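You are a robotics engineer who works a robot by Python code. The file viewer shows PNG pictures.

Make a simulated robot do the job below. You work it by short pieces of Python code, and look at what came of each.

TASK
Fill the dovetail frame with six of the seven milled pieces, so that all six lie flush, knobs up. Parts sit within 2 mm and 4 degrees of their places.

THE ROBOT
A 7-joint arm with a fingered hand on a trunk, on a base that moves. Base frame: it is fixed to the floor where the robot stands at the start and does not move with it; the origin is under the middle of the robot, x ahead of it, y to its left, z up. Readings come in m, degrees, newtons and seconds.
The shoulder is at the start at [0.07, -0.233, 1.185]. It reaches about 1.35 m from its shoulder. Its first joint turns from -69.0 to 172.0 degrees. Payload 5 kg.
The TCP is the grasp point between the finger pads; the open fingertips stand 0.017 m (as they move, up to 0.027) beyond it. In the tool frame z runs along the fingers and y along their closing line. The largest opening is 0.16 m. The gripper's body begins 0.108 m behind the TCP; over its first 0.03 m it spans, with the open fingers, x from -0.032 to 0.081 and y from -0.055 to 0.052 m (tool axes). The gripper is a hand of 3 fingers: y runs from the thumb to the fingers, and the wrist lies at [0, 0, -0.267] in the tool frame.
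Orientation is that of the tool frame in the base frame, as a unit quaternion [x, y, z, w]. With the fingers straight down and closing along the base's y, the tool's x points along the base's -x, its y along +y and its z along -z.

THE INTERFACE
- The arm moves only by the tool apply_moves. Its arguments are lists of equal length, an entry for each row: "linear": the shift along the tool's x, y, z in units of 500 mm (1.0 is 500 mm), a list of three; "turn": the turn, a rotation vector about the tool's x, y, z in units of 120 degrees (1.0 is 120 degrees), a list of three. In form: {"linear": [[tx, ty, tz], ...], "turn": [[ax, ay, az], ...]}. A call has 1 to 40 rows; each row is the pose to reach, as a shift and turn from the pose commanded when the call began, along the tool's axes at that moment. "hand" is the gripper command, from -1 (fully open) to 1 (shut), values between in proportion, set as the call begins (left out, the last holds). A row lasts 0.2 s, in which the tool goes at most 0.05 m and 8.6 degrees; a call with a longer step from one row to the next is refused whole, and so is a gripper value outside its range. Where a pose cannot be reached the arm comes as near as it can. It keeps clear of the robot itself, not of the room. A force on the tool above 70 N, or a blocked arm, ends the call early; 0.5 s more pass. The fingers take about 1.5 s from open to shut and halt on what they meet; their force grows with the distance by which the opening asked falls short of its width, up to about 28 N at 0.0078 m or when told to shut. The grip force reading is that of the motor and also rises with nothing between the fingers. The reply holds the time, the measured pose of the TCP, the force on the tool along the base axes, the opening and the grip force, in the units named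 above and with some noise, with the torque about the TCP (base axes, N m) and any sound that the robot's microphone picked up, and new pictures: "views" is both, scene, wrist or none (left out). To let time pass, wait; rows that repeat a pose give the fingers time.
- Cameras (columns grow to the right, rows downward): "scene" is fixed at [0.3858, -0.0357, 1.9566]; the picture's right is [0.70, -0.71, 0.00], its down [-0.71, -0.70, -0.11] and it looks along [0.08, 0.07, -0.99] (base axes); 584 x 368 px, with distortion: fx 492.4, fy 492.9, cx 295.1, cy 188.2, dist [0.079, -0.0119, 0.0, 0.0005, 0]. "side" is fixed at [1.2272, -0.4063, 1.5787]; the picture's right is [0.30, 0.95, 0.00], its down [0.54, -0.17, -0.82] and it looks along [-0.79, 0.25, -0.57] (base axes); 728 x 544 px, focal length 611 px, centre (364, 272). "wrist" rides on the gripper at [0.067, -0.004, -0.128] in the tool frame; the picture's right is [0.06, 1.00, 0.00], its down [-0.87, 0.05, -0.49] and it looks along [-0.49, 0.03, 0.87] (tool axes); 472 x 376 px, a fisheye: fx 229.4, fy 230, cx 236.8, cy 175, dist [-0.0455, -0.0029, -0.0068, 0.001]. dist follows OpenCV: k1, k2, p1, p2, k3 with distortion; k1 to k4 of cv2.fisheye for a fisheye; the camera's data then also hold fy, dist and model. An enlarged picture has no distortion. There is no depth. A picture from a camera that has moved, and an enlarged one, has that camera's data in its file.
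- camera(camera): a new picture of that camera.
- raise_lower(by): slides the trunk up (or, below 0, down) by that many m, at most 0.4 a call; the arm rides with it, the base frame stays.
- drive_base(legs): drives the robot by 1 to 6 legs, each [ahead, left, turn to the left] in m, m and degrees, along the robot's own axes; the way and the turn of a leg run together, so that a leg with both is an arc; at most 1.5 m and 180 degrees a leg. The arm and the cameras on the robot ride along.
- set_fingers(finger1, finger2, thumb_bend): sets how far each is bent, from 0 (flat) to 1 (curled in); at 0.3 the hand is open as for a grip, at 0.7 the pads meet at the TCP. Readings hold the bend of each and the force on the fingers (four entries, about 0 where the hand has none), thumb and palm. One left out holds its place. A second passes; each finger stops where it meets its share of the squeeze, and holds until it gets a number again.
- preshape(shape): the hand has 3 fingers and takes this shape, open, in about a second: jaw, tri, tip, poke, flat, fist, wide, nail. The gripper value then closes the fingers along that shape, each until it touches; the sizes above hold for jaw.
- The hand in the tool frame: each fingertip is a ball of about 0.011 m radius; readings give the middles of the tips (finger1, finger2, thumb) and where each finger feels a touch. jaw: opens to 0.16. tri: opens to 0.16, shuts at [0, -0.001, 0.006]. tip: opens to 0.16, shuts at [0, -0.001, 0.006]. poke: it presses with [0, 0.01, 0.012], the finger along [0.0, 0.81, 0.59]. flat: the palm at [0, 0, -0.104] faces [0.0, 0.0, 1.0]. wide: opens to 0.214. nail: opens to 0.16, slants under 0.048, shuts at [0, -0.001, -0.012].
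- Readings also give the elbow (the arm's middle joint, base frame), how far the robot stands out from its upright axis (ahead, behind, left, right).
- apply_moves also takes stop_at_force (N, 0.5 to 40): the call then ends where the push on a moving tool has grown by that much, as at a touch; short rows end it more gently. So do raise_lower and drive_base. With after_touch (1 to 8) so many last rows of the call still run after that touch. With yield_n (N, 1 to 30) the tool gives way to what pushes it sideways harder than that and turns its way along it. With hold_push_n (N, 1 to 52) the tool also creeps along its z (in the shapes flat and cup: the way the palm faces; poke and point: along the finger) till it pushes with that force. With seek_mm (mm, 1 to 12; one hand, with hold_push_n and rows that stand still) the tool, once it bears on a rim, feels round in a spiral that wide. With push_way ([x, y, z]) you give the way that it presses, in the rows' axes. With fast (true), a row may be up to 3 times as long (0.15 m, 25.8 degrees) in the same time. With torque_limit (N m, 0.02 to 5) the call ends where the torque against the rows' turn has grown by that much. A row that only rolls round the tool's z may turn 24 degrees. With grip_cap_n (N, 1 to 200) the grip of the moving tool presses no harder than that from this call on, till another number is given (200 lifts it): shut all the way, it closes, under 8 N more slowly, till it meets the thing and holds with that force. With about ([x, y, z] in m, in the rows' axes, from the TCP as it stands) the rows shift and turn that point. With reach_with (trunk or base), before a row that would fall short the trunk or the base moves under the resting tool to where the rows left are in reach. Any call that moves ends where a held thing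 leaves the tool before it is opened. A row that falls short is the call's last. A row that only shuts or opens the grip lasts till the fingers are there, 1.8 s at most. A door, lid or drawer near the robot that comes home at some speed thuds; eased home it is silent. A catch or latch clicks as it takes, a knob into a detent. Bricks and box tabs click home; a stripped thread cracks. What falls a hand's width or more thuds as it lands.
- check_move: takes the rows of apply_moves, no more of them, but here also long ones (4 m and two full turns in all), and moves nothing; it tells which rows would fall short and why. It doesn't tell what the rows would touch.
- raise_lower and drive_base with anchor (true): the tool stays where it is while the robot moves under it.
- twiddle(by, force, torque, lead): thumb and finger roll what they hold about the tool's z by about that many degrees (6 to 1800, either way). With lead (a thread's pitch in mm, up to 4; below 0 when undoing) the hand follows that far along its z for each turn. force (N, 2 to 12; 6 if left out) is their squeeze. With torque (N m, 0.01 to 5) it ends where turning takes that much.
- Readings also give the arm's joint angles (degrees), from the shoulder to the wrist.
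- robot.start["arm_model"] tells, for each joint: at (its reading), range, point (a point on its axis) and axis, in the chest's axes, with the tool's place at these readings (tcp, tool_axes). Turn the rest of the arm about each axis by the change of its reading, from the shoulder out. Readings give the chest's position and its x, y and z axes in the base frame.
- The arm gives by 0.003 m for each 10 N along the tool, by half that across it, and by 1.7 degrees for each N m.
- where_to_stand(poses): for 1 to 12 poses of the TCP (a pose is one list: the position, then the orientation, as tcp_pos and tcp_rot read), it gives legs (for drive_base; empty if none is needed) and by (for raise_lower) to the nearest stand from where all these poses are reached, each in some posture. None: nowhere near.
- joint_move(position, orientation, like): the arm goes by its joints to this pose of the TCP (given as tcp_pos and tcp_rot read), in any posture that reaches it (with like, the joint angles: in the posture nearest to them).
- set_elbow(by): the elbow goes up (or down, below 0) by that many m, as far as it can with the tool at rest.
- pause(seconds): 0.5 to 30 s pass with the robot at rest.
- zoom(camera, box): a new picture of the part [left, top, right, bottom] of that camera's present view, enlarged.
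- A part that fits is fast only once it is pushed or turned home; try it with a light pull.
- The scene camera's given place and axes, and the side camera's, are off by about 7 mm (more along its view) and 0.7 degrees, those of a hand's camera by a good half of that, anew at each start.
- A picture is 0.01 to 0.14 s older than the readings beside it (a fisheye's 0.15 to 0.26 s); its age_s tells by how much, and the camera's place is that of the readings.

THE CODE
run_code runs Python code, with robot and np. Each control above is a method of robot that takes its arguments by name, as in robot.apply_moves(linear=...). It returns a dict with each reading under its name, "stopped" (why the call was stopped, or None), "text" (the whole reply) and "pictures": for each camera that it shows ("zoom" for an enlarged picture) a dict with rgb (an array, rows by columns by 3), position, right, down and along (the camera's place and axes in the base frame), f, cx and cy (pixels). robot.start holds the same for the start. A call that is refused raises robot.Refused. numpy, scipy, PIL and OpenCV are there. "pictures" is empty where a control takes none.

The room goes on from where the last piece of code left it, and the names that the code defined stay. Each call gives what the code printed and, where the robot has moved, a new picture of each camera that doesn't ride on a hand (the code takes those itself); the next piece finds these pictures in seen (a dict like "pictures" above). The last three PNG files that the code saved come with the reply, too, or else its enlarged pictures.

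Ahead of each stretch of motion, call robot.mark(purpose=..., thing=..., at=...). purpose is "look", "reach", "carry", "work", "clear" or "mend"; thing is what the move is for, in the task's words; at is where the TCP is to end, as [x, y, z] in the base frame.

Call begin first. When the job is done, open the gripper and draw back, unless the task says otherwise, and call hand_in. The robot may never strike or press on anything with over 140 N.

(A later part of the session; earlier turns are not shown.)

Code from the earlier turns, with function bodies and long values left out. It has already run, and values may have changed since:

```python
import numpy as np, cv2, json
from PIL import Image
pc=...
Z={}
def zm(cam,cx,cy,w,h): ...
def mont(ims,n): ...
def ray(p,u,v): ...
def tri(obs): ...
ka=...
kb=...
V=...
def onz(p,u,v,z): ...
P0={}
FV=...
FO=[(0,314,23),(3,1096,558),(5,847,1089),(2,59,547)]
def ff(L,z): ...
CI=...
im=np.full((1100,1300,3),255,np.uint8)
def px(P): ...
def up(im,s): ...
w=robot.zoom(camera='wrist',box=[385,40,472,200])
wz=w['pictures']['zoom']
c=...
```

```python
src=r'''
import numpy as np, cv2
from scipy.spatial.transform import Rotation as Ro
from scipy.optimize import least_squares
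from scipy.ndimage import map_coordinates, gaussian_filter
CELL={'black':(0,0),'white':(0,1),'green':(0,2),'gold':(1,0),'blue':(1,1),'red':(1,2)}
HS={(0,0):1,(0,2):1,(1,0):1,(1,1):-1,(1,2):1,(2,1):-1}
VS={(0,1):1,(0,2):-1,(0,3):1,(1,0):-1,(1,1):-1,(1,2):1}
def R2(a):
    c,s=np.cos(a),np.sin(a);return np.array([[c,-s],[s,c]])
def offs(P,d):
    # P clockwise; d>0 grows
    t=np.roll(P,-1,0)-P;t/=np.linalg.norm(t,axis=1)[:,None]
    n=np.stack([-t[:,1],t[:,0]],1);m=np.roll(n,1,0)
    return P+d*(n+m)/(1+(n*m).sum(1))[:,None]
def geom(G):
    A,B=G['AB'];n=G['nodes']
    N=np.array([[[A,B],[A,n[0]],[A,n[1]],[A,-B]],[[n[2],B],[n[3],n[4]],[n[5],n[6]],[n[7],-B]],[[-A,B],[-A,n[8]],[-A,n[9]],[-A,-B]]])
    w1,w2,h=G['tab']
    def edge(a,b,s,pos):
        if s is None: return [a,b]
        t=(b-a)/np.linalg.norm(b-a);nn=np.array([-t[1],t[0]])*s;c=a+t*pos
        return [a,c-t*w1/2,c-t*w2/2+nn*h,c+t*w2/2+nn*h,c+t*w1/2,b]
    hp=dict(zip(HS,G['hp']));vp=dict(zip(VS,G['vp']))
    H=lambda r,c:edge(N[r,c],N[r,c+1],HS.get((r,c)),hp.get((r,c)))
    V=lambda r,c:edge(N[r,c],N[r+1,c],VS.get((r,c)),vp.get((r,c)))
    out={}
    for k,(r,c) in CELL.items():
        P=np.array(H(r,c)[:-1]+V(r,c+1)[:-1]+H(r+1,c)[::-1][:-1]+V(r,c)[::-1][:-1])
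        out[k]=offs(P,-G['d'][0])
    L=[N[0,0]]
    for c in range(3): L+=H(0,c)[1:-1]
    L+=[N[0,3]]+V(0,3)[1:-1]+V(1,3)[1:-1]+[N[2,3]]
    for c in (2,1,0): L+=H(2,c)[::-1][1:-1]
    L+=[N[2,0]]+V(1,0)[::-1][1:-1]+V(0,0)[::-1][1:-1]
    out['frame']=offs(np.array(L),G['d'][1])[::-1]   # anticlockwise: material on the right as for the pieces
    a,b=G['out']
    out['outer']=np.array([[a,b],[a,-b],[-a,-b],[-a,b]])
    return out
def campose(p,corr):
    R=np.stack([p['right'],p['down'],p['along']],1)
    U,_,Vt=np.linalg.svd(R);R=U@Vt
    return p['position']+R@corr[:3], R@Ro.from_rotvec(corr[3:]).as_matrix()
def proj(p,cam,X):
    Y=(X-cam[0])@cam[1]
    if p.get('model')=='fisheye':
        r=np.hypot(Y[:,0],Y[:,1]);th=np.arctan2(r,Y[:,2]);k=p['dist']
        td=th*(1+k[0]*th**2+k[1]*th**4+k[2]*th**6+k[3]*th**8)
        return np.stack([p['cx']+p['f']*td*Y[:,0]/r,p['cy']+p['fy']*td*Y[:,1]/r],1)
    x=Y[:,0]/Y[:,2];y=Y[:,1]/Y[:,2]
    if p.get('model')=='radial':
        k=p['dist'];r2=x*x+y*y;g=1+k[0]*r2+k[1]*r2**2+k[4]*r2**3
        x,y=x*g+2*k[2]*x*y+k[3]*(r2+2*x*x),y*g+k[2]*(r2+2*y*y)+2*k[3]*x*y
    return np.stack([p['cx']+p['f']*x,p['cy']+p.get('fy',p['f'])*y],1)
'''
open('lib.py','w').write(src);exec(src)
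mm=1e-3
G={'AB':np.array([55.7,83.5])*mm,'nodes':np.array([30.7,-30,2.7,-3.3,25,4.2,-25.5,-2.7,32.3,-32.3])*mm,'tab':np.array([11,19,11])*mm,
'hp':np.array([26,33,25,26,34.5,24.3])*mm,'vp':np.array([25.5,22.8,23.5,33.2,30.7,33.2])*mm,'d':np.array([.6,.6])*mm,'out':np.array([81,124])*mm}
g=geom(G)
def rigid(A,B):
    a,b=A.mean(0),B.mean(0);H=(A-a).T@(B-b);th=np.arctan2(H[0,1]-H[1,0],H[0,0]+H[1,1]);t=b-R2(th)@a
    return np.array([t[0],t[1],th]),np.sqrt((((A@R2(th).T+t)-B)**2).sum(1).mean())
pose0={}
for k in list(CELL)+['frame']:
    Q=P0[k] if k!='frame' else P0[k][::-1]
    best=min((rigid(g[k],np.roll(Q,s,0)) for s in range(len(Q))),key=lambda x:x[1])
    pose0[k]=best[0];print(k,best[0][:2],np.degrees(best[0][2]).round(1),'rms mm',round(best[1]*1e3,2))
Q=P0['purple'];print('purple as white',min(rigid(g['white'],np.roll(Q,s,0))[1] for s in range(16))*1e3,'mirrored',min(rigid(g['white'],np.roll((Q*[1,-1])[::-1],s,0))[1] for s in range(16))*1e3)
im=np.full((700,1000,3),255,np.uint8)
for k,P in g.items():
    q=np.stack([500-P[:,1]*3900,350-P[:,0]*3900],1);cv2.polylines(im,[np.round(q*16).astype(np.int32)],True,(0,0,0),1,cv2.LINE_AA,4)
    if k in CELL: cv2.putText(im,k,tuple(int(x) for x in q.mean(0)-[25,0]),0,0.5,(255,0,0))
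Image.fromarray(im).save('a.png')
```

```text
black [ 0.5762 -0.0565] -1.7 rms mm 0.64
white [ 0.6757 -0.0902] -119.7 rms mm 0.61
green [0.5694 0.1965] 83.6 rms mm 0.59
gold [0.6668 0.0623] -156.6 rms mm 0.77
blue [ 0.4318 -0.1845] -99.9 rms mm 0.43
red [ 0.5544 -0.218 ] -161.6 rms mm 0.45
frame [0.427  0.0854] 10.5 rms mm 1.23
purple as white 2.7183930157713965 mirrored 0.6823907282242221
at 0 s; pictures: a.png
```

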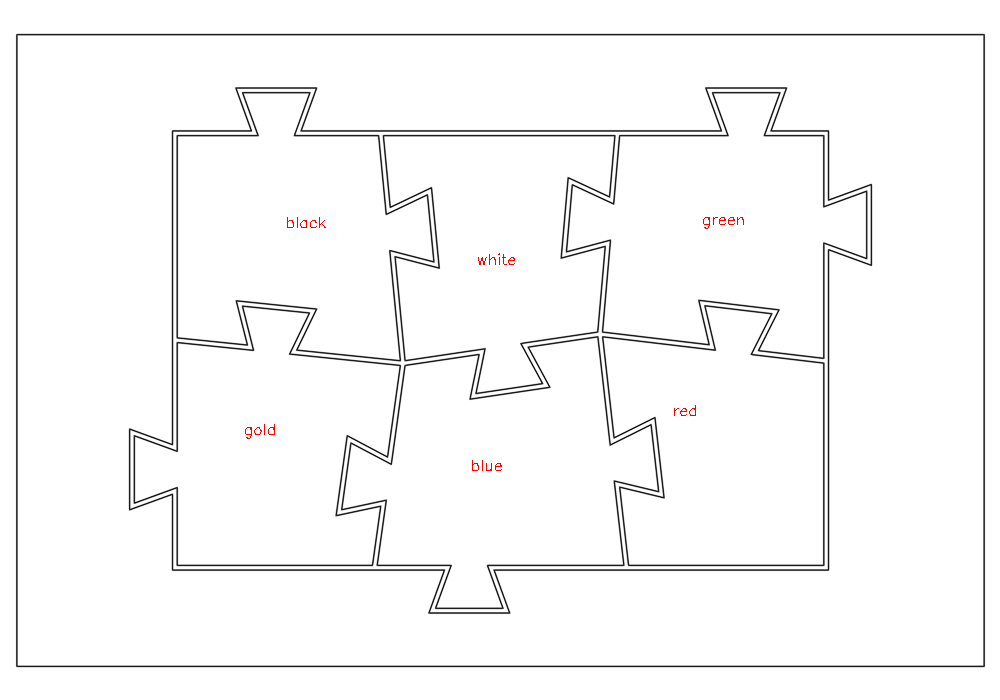

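```python
src2=r'''
from scipy.special import ndtr
def inpoly(P,Q):
    x,y=Q[:,0:1],Q[:,1:2];a=P;b=np.roll(P,-1,0)
    c=((a[:,1]>y)!=(b[:,1]>y))&(x<(b[:,0]-a[:,0])*(y-a[:,1])/(b[:,1]-a[:,1]+1e-15)+a[:,0])
    return c.sum(1)%2==1
def pose3(x,y,th,z,rx=0,ry=0):
    return Ro.from_rotvec([rx,ry,0]).as_matrix()@Ro.from_rotvec([0,0,th]).as_matrix(),np.array([x,y,z])
def occl(X,C,scene,g,G):
    # X world points; scene: {name:(R,t)}
    d=C-X;d/=np.linalg.norm(d,axis=1)[:,None];o=np.zeros(len(X),bool)
    ss=np.concatenate([np.arange(.0012,.016,.0012),np.arange(.016,.09,.002)])
    Y=(X[:,None]+d[:,None]*ss[None,:,None]).reshape(-1,3);hit=np.zeros(len(Y),bool)
    for k,(R,t) in scene.items():
        L=(Y-t)@R
        if k=='frame':
            m=np.where((L[:,2]<-.0006)&(L[:,2]>-.016)&(abs(L[:,0])<G['out'][0]-.0003)&(abs(L[:,1])<G['out'][1]-.0003))[0]
            if len(m): hit[m]|=~inpoly(offs(g['frame'],-.0003),L[m,:2])
        else:
            m=np.where((L[:,2]<-.0006)&(L[:,2]>-G['T'][0])&(np.linalg.norm(L[:,:2]-G['k'+k],axis=1)<.055))[0]
            if len(m): hit[m]|=inpoly(offs(g[k],-.0003),L[m,:2])
            hit|=(L[:,2]>0)&(L[:,2]<G['T'][1]-.0012)&(np.linalg.norm(L[:,:2]-G['k'+k],axis=1)<.0082)
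    return hit.reshape(len(X),-1).any(1)
def rings(g,G):
    out={}
    for k,P in g.items():
        c=G['c'][0 if k in CELL else 1];T=G['T'][0] if k in CELL else (G['T'][2] if k=='frame' else G['T'][3])
        z=lambda Q,h:np.c_[Q,np.full(len(Q),h)]
        out[k,'o']=z(P,-c);out[k,'i']=z(offs(P,-c),0);out[k,'b']=z(P,-T)
        if k in CELL:
            a=-np.arange(24)*np.pi/12;circ=np.stack([np.cos(a),np.sin(a)],1)
            out[k,'k']=z(G['k'+k]+circ*G['rk'][0],G['T'][1])
    return out
def step_fit(prof,s,steps,R,sp,sig):
    ds=np.arange(-R,R+.01,.25)
    B=[np.ones((len(ds),len(s)))]+[ndtr((s[None]-ds[:,None]-t)/sig) for t in steps]
    B.append(np.maximum(s[None]-ds[:,None]-max(steps),0)/10);B.append(np.minimum(s[None]-ds[:,None]-min(steps),0)/10)
    B=np.stack(B,2);BtB=B.transpose(0,2,1)@B+np.diag([0]+[.01]*len(steps)+[.3,.3])
    y=B.transpose(0,2,1)@prof;co=np.linalg.solve(BtB,y)
    cost=(prof**2).sum()-(co*y).sum((1,2))
    tot=((prof-prof.mean(0))**2).sum()
    J=np.log(cost+.02*tot+30)*3+.5*(ds/sp)**2
    i=int(J.argmin())
    if i==0 or i==len(ds)-1: return None
    cv=J[i-1]+J[i+1]-2*J[i];dd=ds[i]+.25*(J[i-1]-J[i+1])/(2*cv)
    cv=cv/.0625-1/sp**2
    amp=np.linalg.norm(co[i,1:1+len(steps)],axis=1).max()
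    if amp<12 or cv<.5 or cost[i]>.25*tot: return None
    return dd,min(1,cv/4)**.5
def measure(p,cam,scene,g,G,names,Rmm,mask=None,bottom=True,knob=True,chunk=.005,sig=.9):
    rg=rings(g,G);img=p['rgb'].astype(np.float32);H,W=img.shape[:2];res=[]
    for k in names:
        Rm,t=scene['frame' if k=='outer' else k];w=lambda X:X@Rm.T+t
        cand=[]
        for kind in ['o']+(['b'] if bottom else [])+(['k'] if (k in CELL and knob) else []):
            Q=w(rg[k,kind]);n=len(Q)
            for j in range(n):
                L=np.linalg.norm(Q[(j+1)%n]-Q[j])
                if kind=='k': cand.append((kind,j,.5,.3));continue
                e=.0016;m=max(1,int((L-2*e)/chunk+.5));hw=(L-2*e)/m/2
                for i in range(m): cand.append((kind,j,(e+hw*(2*i+1))/L,hw/L))
        pt=lambda kind,j,f:rg[k,kind][j]*(1-f)+rg[k,kind][(j+1)%len(rg[k,kind])]*f
        XA=w(np.array([pt(a,j,f-h) for a,j,f,h in cand]));XB=w(np.array([pt(a,j,f+h) for a,j,f,h in cand]))
        ua,ub=proj(p,cam,XA),proj(p,cam,XB)
        ok=(np.minimum(ua,ub).min(1)>6)&(np.maximum(ua,ub)[:,0]<W-6)&(np.maximum(ua,ub)[:,1]<H-6)
        if not ok.any(): continue
        idx=np.where(ok)[0];oc=occl(XA[idx],cam[0],scene,g,G)|occl(XB[idx],cam[0],scene,g,G)
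        for i in idx[~oc]:
            kind,j,f,h=cand[i];X=(XA[i]+XB[i])/2;tt=XB[i]-XA[i];tt/=np.linalg.norm(tt);nn=np.cross(Rm[:,2],tt)
            v=cam[0]-X;dist=np.linalg.norm(v);v/=dist;wall=v@nn>0.0;ch=v@(nn+Rm[:,2])>.08
            if kind=='b' and not wall: continue
            tu=ub[i]-ua[i]
            if np.linalg.norm(tu)<.8: continue
            lu=np.linalg.norm(tu);tu=tu/lu;nu=np.array([tu[1],-tu[0]]);u0=(ua[i]+ub[i])/2
            ppm=p['f']/max((X-cam[0])@cam[1][:,2],.02)*1e-3;R=max(1.5,Rmm*ppm)
            use=kind;steps=[0.]
            if kind!='k':
                so,si,sb=(proj(p,cam,w(np.array([pt(a,j,f) for a in 'oib'])))-u0)@nu
                if kind=='b':
                    if abs(so)<R+6: continue
                else:
                    steps=[si,so] if ch else [si]
                    if not ch: use='i'
                    if abs(si-so)<1.0 and ch: steps=[(si+so)/2]
                    if wall and 1.0<abs(sb)<2*R+5: steps.append(sb)
            s=np.arange(min(steps)-R-2.5,max(steps)+R+2.5,.5);al=np.linspace(-lu/2,lu/2,max(3,min(9,int(lu))))
            U=u0+al[:,None,None]*tu+s[None,:,None]*nu-.5
            if U.min()<0 or U[...,0].max()>W-1 or U[...,1].max()>H-1: continue
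            if mask is not None and mask[U[...,1].round().astype(int),U[...,0].round().astype(int)].any(): continue
            prof=cv2.remap(img,U[...,0].astype(np.float32),U[...,1].astype(np.float32),cv2.INTER_LINEAR).mean(0).astype(float)
            r=step_fit(prof,s,steps,R,R*.6,sig)
            if r is None: continue
            for q in ([use] if (kind!='o' or not ch) else ['o','i']):
                uq=proj(p,cam,w(pt(q,j,f)[None]))[0]
                res.append((k,q,j,f,*(uq+nu*r[0]),*nu,r[1]*(.5 if kind=='b' else .7 if (kind=='o' and ch) else 1)))
    M={}
    for key in set((r[0],r[1]) for r in res):
        M[key]=np.array([r[2:] for r in res if (r[0],r[1])==key])
    return M
def resid(p,cam,scene,rg,M):
    out=[]
    for (k,q),A in M.items():
        Rm,t=scene['frame' if k=='outer' else k];Q=rg[k,q];j=A[:,0].astype(int);f=A[:,1:2]
        X=(Q[j]*(1-f)+Q[(j+1)%len(Q)]*f)@Rm.T+t
        out.append(((proj(p,cam,X)-A[:,2:4])*A[:,4:6]).sum(1)*A[:,6])
    return np.concatenate(out) if out else np.zeros(0)
def overlay(p,cam,scene,g,G,M=None,s=2,kinds='ok'):
    im=cv2.resize(p['rgb'],None,fx=s,fy=s,interpolation=cv2.INTER_CUBIC);rg=rings(g,G)
    for (k,q),Q in rg.items():
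        kk='frame' if k=='outer' else k
        if kk not in scene or q not in kinds: continue
        Rm,t=scene[kk];X=Q@Rm.T+t
        if ((X-cam[0])@cam[1][:,2]).min()<.01: continue
        u=proj(p,cam,X)*s-.5
        cv2.polylines(im,[np.round(np.clip(u,-2e4,2e4)*16).astype(np.int32)],True,(255,255,0),1,cv2.LINE_AA,4)
    if M:
        for (k,q),A in M.items():
            if q=='i': continue
            for u in A[:,2:4]*s-.5: cv2.circle(im,tuple(int(x) for x in np.round(u*16)),24,(255,0,255),-1,cv2.LINE_AA,4)
    return im
'''
open('lib2.py','w').write(src2);exec(src2)
# coarse: hand-picked points
obs=[]
kw={'blue':(575,569),'red':(491,720),'white':(482,818),'gold':(563,862),'black':(606,777),'purple':(695,795),'green':(791,805)}
for i,k in enumerate(pc):
    obs+=[('scene',Z['scene',k],i,ka[k][0]-360*(i%4)+110+.5,ka[k][1]-372*(i//4)+.5),('side',Z['side',k],i,kb[k][0]-470*(i%4)+130+.5,kb[k][1]-390*(i//4)+80+.5),('wrist',wz,i,kw[k][0]/2,kw[k][1]/2)]
for j,(i,u,v) in enumerate(FO): obs.append(('scene',Z['scene','f%d'%i],7+j,u-584*(i%2)+.5,v-372*(i//2)+.5))
for j,(i,u,v) in enumerate([(1,644,362),(2,381,406),(0,80,313),(1,306,103)]): obs.append(('side',Z['side','f%d'%i],7+j,u+.5,v+.5))
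obs+=[('wrist',wz,8,636/2,694/2),('wrist',wz,9,742/2,475/2)]
CI_={'scene':0,'side':1,'wrist':2}
SIG=np.array([[.004,.004,.007,.007,.007,.007]]*2+[[.0025,.0025,.004,.004,.004,.004]])
def f(x):
    C=x[:18].reshape(3,6);zk,zf=x[18:20];XY=x[20:].reshape(-1,2);r=[]
    for c,p,i,u,v in obs:
        X=np.array([[*XY[i],zk if i<7 else zf]]);r+=list((proj(p,campose(p,C[CI_[c]]),X)[0]-[u,v])/(0.7))
    return np.r_[r,(C/SIG).ravel()]
x0=np.r_[np.zeros(18),.887,.873,np.array([P0[k].mean(0) for k in pc]).ravel(),P0['outer'].ravel()]
s=least_squares(f,x0,x_scale=.001);C0=s.x[:18].reshape(3,6);print(C0*1e3,s.x[18:20],s.x[20:].reshape(-1,2),np.abs(s.fun).max(),s.cost)
cov=np.linalg.inv(s.jac.T@s.jac);print(np.sqrt(np.diag(cov))[18:24])
XY0=s.x[20:].reshape(-1,2);zk0,zf0=s.x[18:20]
```

```text
[[ 0.7812 -1.1893  3.1975 -2.923  -5.06   -6.3321]
 [ 1.4383  2.1892  0.939  -2.1544  5.5748 -1.6718]
 [-0.4883 -0.4379 -3.9551  3.4529  0.3757  1.1124]] [0.8784 0.8683] [[ 0.6239  0.2246]
 [ 0.6185  0.1122]
 [ 0.7105  0.0218]
 [ 0.6043 -0.0013]
 [ 0.6601 -0.1109]
 [ 0.5574 -0.1539]
 [ 0.4341 -0.1521]
 [ 0.4782  0.225 ]
 [ 0.5255 -0.019 ]
 [ 0.3666 -0.0502]
 [ 0.3182  0.194 ]] 2.5975527121794686 14.95466525995585
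[0.0045 0.0046 0.0032 0.0048 0.003  0.0042]
at 0 s; pictures: none, as the robot has not moved
```

```python
import time,copy
G.update({'T':np.array([10,20,10,16.])*mm,'c':np.array([.8,.8])*mm,'rk':np.array([6.0])*mm})
KI={k:i for i,k in enumerate(pc)}
zt0=zk0-.030
G['cs']=C0[0].copy();G['cd']=C0[1].copy();G['cw']=C0[2].copy();G['z']=np.array([zt0+.010,zf0])
CK={'scene':'cs','side':'cd','wrist':'cw'}
def onz2(p,cam,u,v,z):
    d=cam[1]@np.array([(u-p['cx'])/p['f'],(v-p['cy'])/p['f'],1]);return cam[0]+d*(z-cam[0][2])/d[2]
for k in CELL:
    i=KI[k];p=Z['scene',k];cam=campose(p,G['cs'])
    Q=np.array([onz2(p,cam,u-360*(i%4)+110+.5,v-372*(i//4)+.5,G['z'][0])[:2] for u,v in V[k]])
    ps_=min((rigid(g[k],np.roll(Q,s,0)) for s in range(len(Q))),key=lambda x:x[1])[0]
    G['p'+k]=ps_;G['k'+k]=R2(ps_[2]).T@(XY0[i]-ps_[:2])
Q=np.array([onz2(Z['scene','f%d'%i],campose(Z['scene','f%d'%i],G['cs']),u-584*(i%2)+.5,v-372*(i//2)+.5,zf0)[:2] for i,u,v in FV])[::-1]
G['pframe']=min((rigid(g['frame'],np.roll(Q,s,0)) for s in range(len(Q))),key=lambda x:x[1])[0]
G['AB']+=.0005
def scene0(G):
    S={k:pose3(*G['p'+k],G['z'][0]) for k in CELL};S['frame']=pose3(*G['pframe'],G['z'][1]);return S
views=[]
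for (c,k),p in Z.items():
    if k in CELL: views.append(dict(c=c,p=p,names=[k],scene=scene0))
    elif k!='purple' and k!='frame': views.append(dict(c=c,p=p,names=['frame','outer'],scene=scene0))
def meas_all(views,G,Rmm):
    g=geom(G)
    for v in views: v['M']=measure(v['p'],campose(v['p'],G[CK[v['c']]]),v['scene'](G),g,G,v['names'],Rmm)
def solve(G,keys,fun,loss='soft_l1',nfev=12):
    x0=np.concatenate([G[k] for k in keys]);sp=np.cumsum([len(G[k]) for k in keys])[:-1]
    def unp(x):
        H=dict(G);H.update(zip(keys,np.split(x,sp)));return H
    s=least_squares(lambda x:fun(unp(x)),x0,x_scale=.001,max_nfev=nfev)
    try: sd=dict(zip(keys,np.split(np.sqrt(np.diag(np.linalg.inv(s.jac.T@s.jac))),sp)))
    except Exception: sd=None
    return unp(s.x),s,sd
def rob(r,c=1.5): return np.sign(r)*np.sqrt(c*c*np.log1p((r/c)**2))
Gp=copy.deepcopy(G)
def fun0(G):
    g=geom(G);rg=rings(g,G);r=[]
    for v in views: r.append(rob(resid(v['p'],campose(v['p'],G[CK[v['c']]]),v['scene'](G),rg,v['M'])/.5))
    r+=[G['cs']/SIG[0],G['cd']/SIG[1],(G['c']-.0008)/.0002,(G['T']-Gp['T'])/.002,[(G['z'][0]-Gp['z'][0])/.003]]
    return np.concatenate(r)
keys=['AB','nodes','tab','hp','vp','d','out','T','rk','cs','cd','z','pframe']+['p'+k for k in CELL]+['k'+k for k in CELL]
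for it,Rmm in enumerate([2.5,1.5,1.0]):
    t=time.time();meas_all(views,G,Rmm);G,s,sd=solve(G,keys+(['c'] if it>1 else []),fun0,nfev=6)
    print(it,len(s.fun),np.sqrt(np.mean(s.fun**2)),time.time()-t)
for k in keys+['c']: print(k,G[k]*1e3,sd[k]*1e3)
g=geom(G)
ov=lambda v,s=1.5:overlay(v['p'],campose(v['p'],G[CK[v['c']]]),v['scene'](G),g,G,v['M'],s)
Image.fromarray(mont([ov(v,2)[100:650,300:900] for v in views[:6]],3)).save('a.png')
Image.fromarray(mont([ov(v,1.5)[180:650,270:850] for v in views[6:12]],3)).save('b.png')
Image.fromarray(mont([ov(views[i],1.4) for i in (14,15,19,20)],2)).save('c.png')
```

```text
0 3656 1.0314624430691852 17.303714990615845
1 3725 0.8810162487209812 16.810829877853394
2 3701 0.7872354376935772 18.20637822151184
AB [55.9445 83.7742] [0.2842 0.4254]
nodes [ 30.3994 -30.1617   3.8927  -2.8998  24.8367   5.1017 -26.103   -2.8875  31.9062 -32.938 ] [0.1758 0.1792 0.0802 0.0547 0.1409 0.0597 0.1465 0.0761 0.1804 0.1837]
tab [10.8492 19.0175 10.955 ] [0.0998 0.1255 0.0584]
hp [26.458  33.2852 24.9511 26.7091 35.1741 24.7435] [0.1479 0.1967 0.1452 0.1603 0.195  0.1532]
vp [25.8786 22.9618 23.6857 32.8764 31.0613 33.9753] [0.1479 0.1408 0.1355 0.1878 0.1746 0.1919]
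d [0.4763 0.7387] [0.0137 0.0226]
out [ 81.241  124.1605] [0.4118 0.6298]
T [11.6191 17.6672 13.0261 16.    ] [0.0936 0.0976 0.0968 2.    ]
rk [6.1983] [0.0335]
cs [-3.8299  0.417   4.5684 -3.0607  6.3927 -5.2755] [3.4425 3.3628 4.9402 0.6658 0.8354 3.8468]
cd [-1.6065  4.7691 -5.0452 -3.1031  3.5332  0.2553] [3.3604 2.519  5.2622 0.2147 3.1866 2.1971]
z [860.8099 868.7825] [2.6776 2.6595]
pframe [426.1719  80.3126 191.5342] [3.5922 3.4293 3.8717]
pblack [577.6005 -61.4334  -9.9912] [3.3165 3.0699 4.1138]
pwhite [  677.9606   -94.2817 -2093.2319] [3.3023 2.9623 4.1254]
pgreen [ 568.5086  192.648  1464.9873] [3.6261 3.4611 4.0757]
pgold [  667.9548    58.1347 -2716.8095] [3.4259 3.112  4.0958]
pblue [  433.1277  -189.9438 -1742.2905] [3.3865 3.2897 4.0527]
pred [  556.9635  -223.4592 -2800.8624] [3.2717 3.1212 4.1723]
kblack [30.6102 53.6084] [0.1669 0.2763]
kwhite [27.1023  0.3417] [0.1499 0.0717]
kgreen [ 31.0737 -56.5611] [0.1676 0.2932]
kgold [-25.0189  59.0437] [0.1368 0.3061]
kblue [-31.3684  -0.6981] [0.1682 0.0653]
kred [-25.2398 -57.3765] [0.1411 0.2958]
c [0.801  0.8021] [0.0155 0.0122]
at 0 s; pictures: a.png, b.png
```

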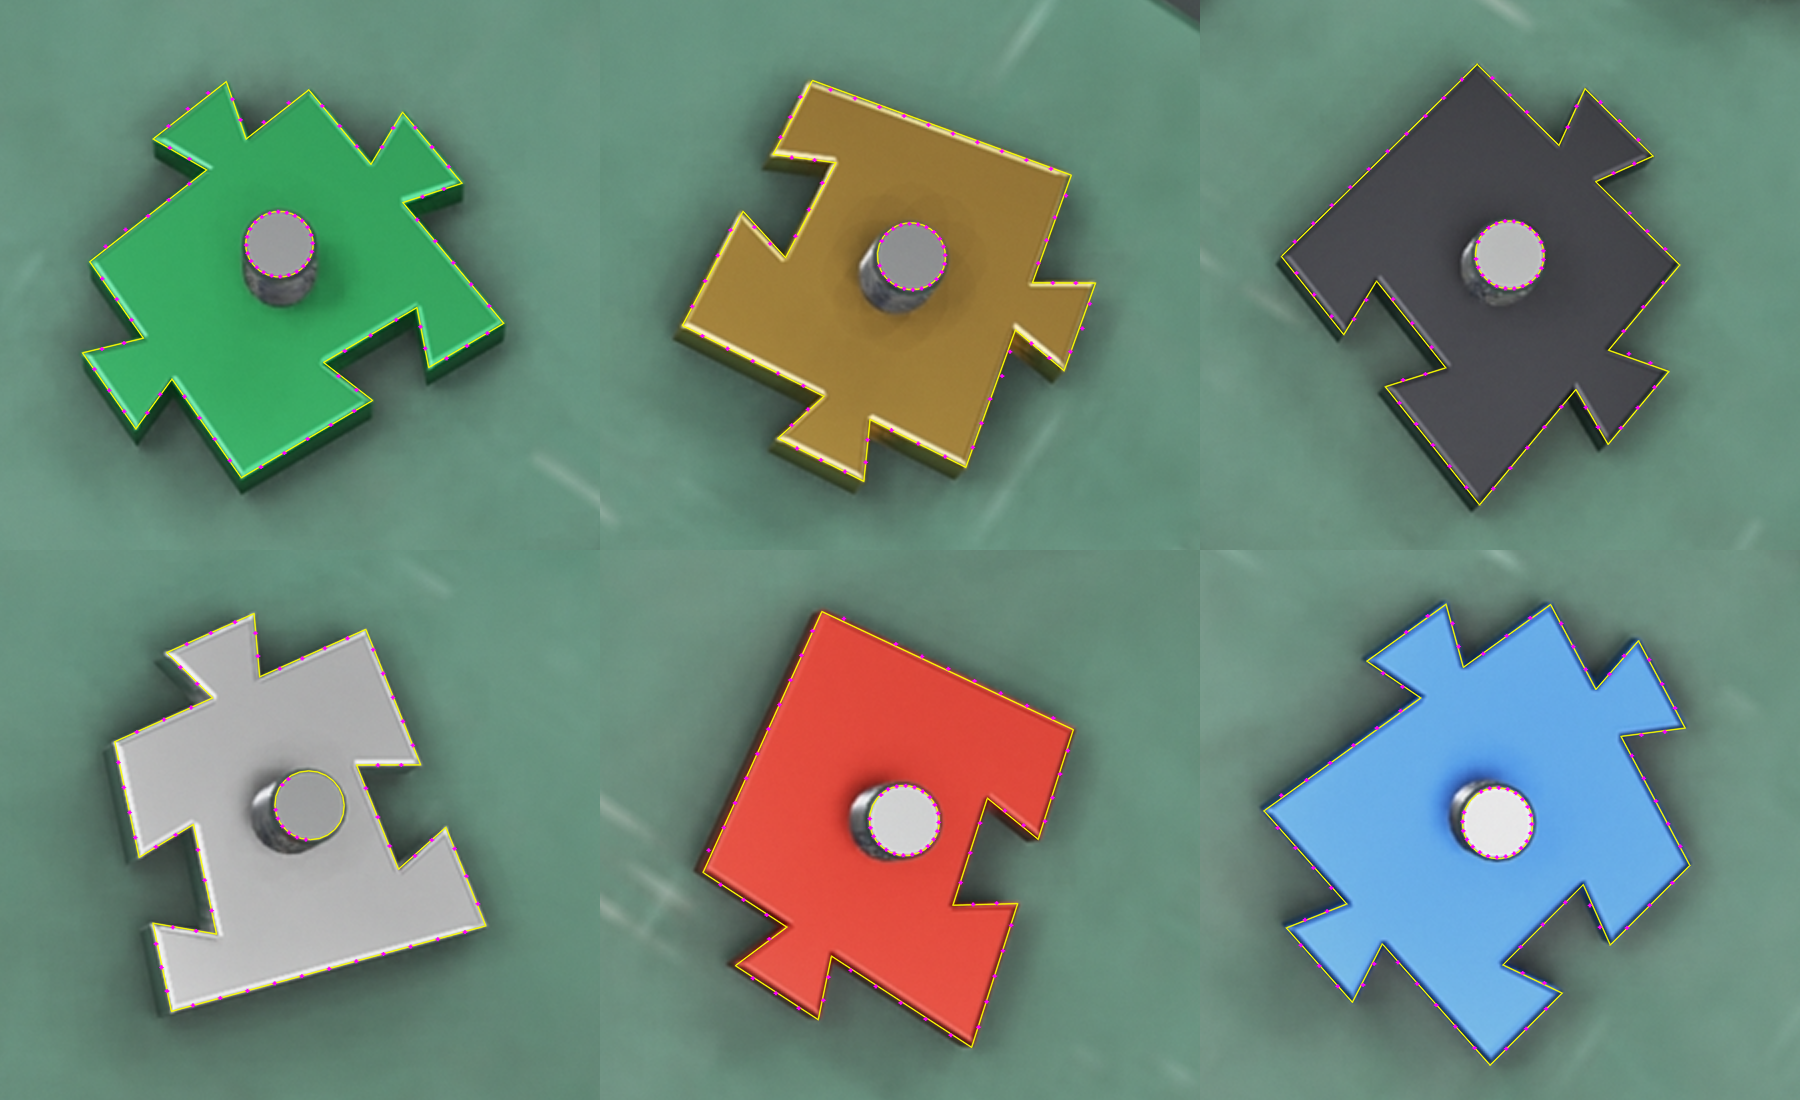

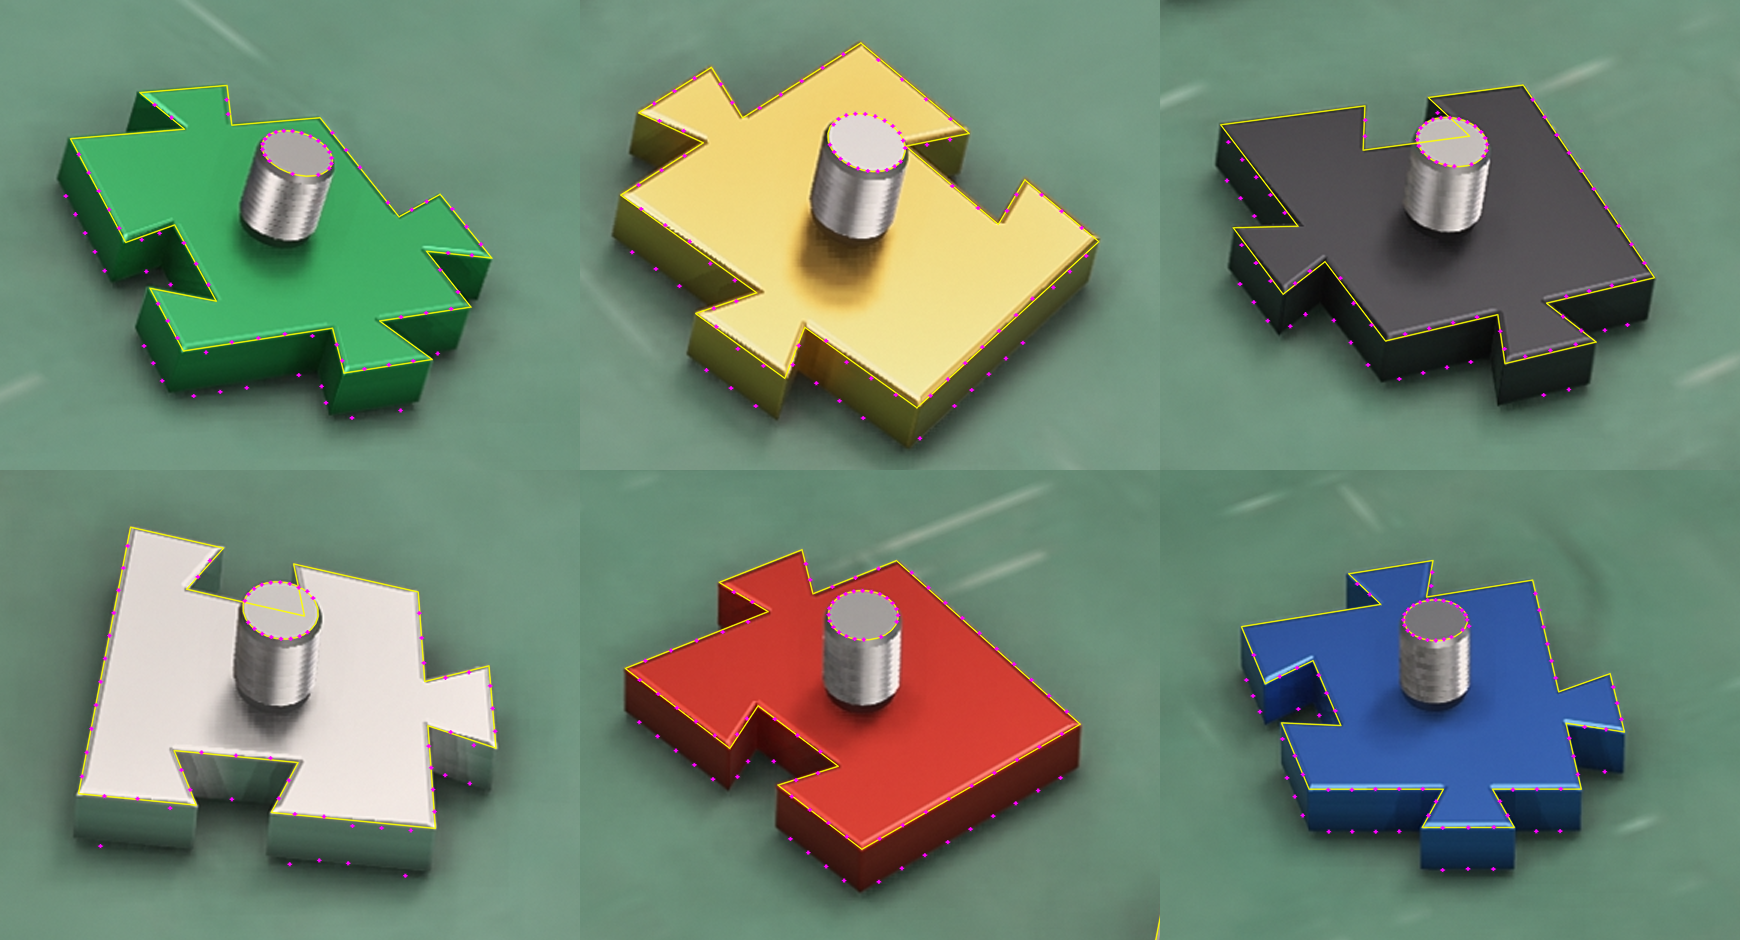

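```python
G['T'][:]=[.012,.018,.012,.020];Gp=copy.deepcopy(G)
pts=[o for o in obs if o[0]=='wrist']
def fun0(G):
    g=geom(G);rg=rings(g,G);r=[]
    for v in views: r.append(rob(resid(v['p'],campose(v['p'],G[CK[v['c']]]),v['scene'](G),rg,v['M'])/.5,1.0))
    r+=[G['cs']/SIG[0],G['cd']/SIG[1],G['cw']/SIG[2],(G['c']-.0008)/.0002,(G['T']-Gp['T'])/.001,(G['AB']-[.056,.084])/.0003]
    S=scene0(G)
    for c,p,i,u,v in pts:
        k=list(pc)[i] if i<7 else None
        if k in CELL:
            X=S[k][0]@np.r_[G['k'+k],G['T'][1]]+S[k][1];r.append((proj(p,campose(p,G['cw']),X[None])[0]-[u,v])/.7)
    return np.concatenate(r)
for it,Rmm in enumerate([1.5,1.0,1.0]):
    t=time.time();meas_all(views,G,Rmm);G,s,sd=solve(G,keys+['cw'],fun0,nfev=8)
    print(it,len(s.fun),np.sqrt(np.mean(s.fun**2)),time.time()-t)
for k in keys+['cw']: print(k,G[k]*1e3,sd[k]*1e3)
g=geom(G)
Image.fromarray(mont([ov(v,1.5)[180:650,270:850] for v in views[6:12]],3)).save('a.png')
Image.fromarray(mont([ov(views[i],1.5) for i in (12,15,14,17)],2)).save('b.png')
Image.fromarray(mont([ov(views[i],1.3) for i in (19,20)],2)).save('c.png')
```

```text
0 3931 0.6810499775189102 22.51862072944641
1 3862 0.623228166266857 21.849924564361572
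2 3859 0.6190587119637467 22.558316230773926
AB [55.8933 83.7466] [0.1427 0.2132]
nodes [ 30.8186 -30.0414   3.8977  -2.9096  24.995    5.0199 -26.0433  -3.111   32.2049 -32.815 ] [0.1109 0.1233 0.0858 0.0564 0.0921 0.0571 0.0936 0.0804 0.1293 0.1167]
tab [10.9502 19.1001 10.9376] [0.0932 0.0982 0.0343]
hp [26.503  33.4543 24.9349 26.5761 35.0592 25.0282] [0.0943 0.1352 0.1073 0.1071 0.1192 0.1258]
vp [25.9215 23.0609 23.6873 32.7892 30.9856 33.6848] [0.0989 0.1008 0.0886 0.1267 0.1173 0.1204]
d [0.5432 0.6639] [0.0121 0.0236]
out [ 81.2259 124.099 ] [0.2067 0.3168]
T [11.7846 17.4018 12.9732 20.9076] [0.0768 0.0594 0.0823 0.0693]
rk [6.195] [0.0198]
cs [-7.1154 -2.3024  4.8514 -4.2185  6.2925 -6.1985] [2.596  2.5218 3.31   0.6966 0.8104 3.0098]
cd [ 1.8699  4.273  -2.6346 -2.1812  3.0562 -0.4553] [2.7735 2.7725 3.1584 0.2175 2.4958 1.7193]
z [861.4873 869.487 ] [3.2791 3.2712]
pframe [424.7807  83.628  192.3578] [2.6435 2.5765 3.0311]
pblack [576.2393 -57.9167  -9.9189] [2.4892 2.3284 3.3812]
pwhite [  676.2905   -90.5131 -2090.9295] [2.4789 2.2739 3.3581]
pgreen [ 566.8408  196.0449 1464.9767] [2.7632 2.6142 3.2907]
pgold [  665.9576    61.5341 -2708.9016] [2.6038 2.4153 3.3993]
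pblue [  431.9807  -186.4243 -1739.7616] [2.4635 2.3541 3.3101]
pred [  556.1315  -219.7248 -2799.1208] [2.4285 2.2419 3.4239]
kblack [30.5648 53.6344] [0.0995 0.1467]
kwhite [27.0234  0.6611] [0.0923 0.0721]
kgreen [ 31.1018 -56.5354] [0.0998 0.1552]
kgold [-25.0879  59.2742] [0.0826 0.1622]
kblue [-31.3595  -0.6312] [0.0988 0.0717]
kred [-24.9481 -57.3379] [0.0879 0.1553]
cw [-2.7156  0.9029 -3.6282  2.4117 -1.3813  2.2108] [2.0982 2.1864 2.9406 3.2696 2.7063 3.1577]
at 0 s; pictures: a.png, b.png, c.png
```

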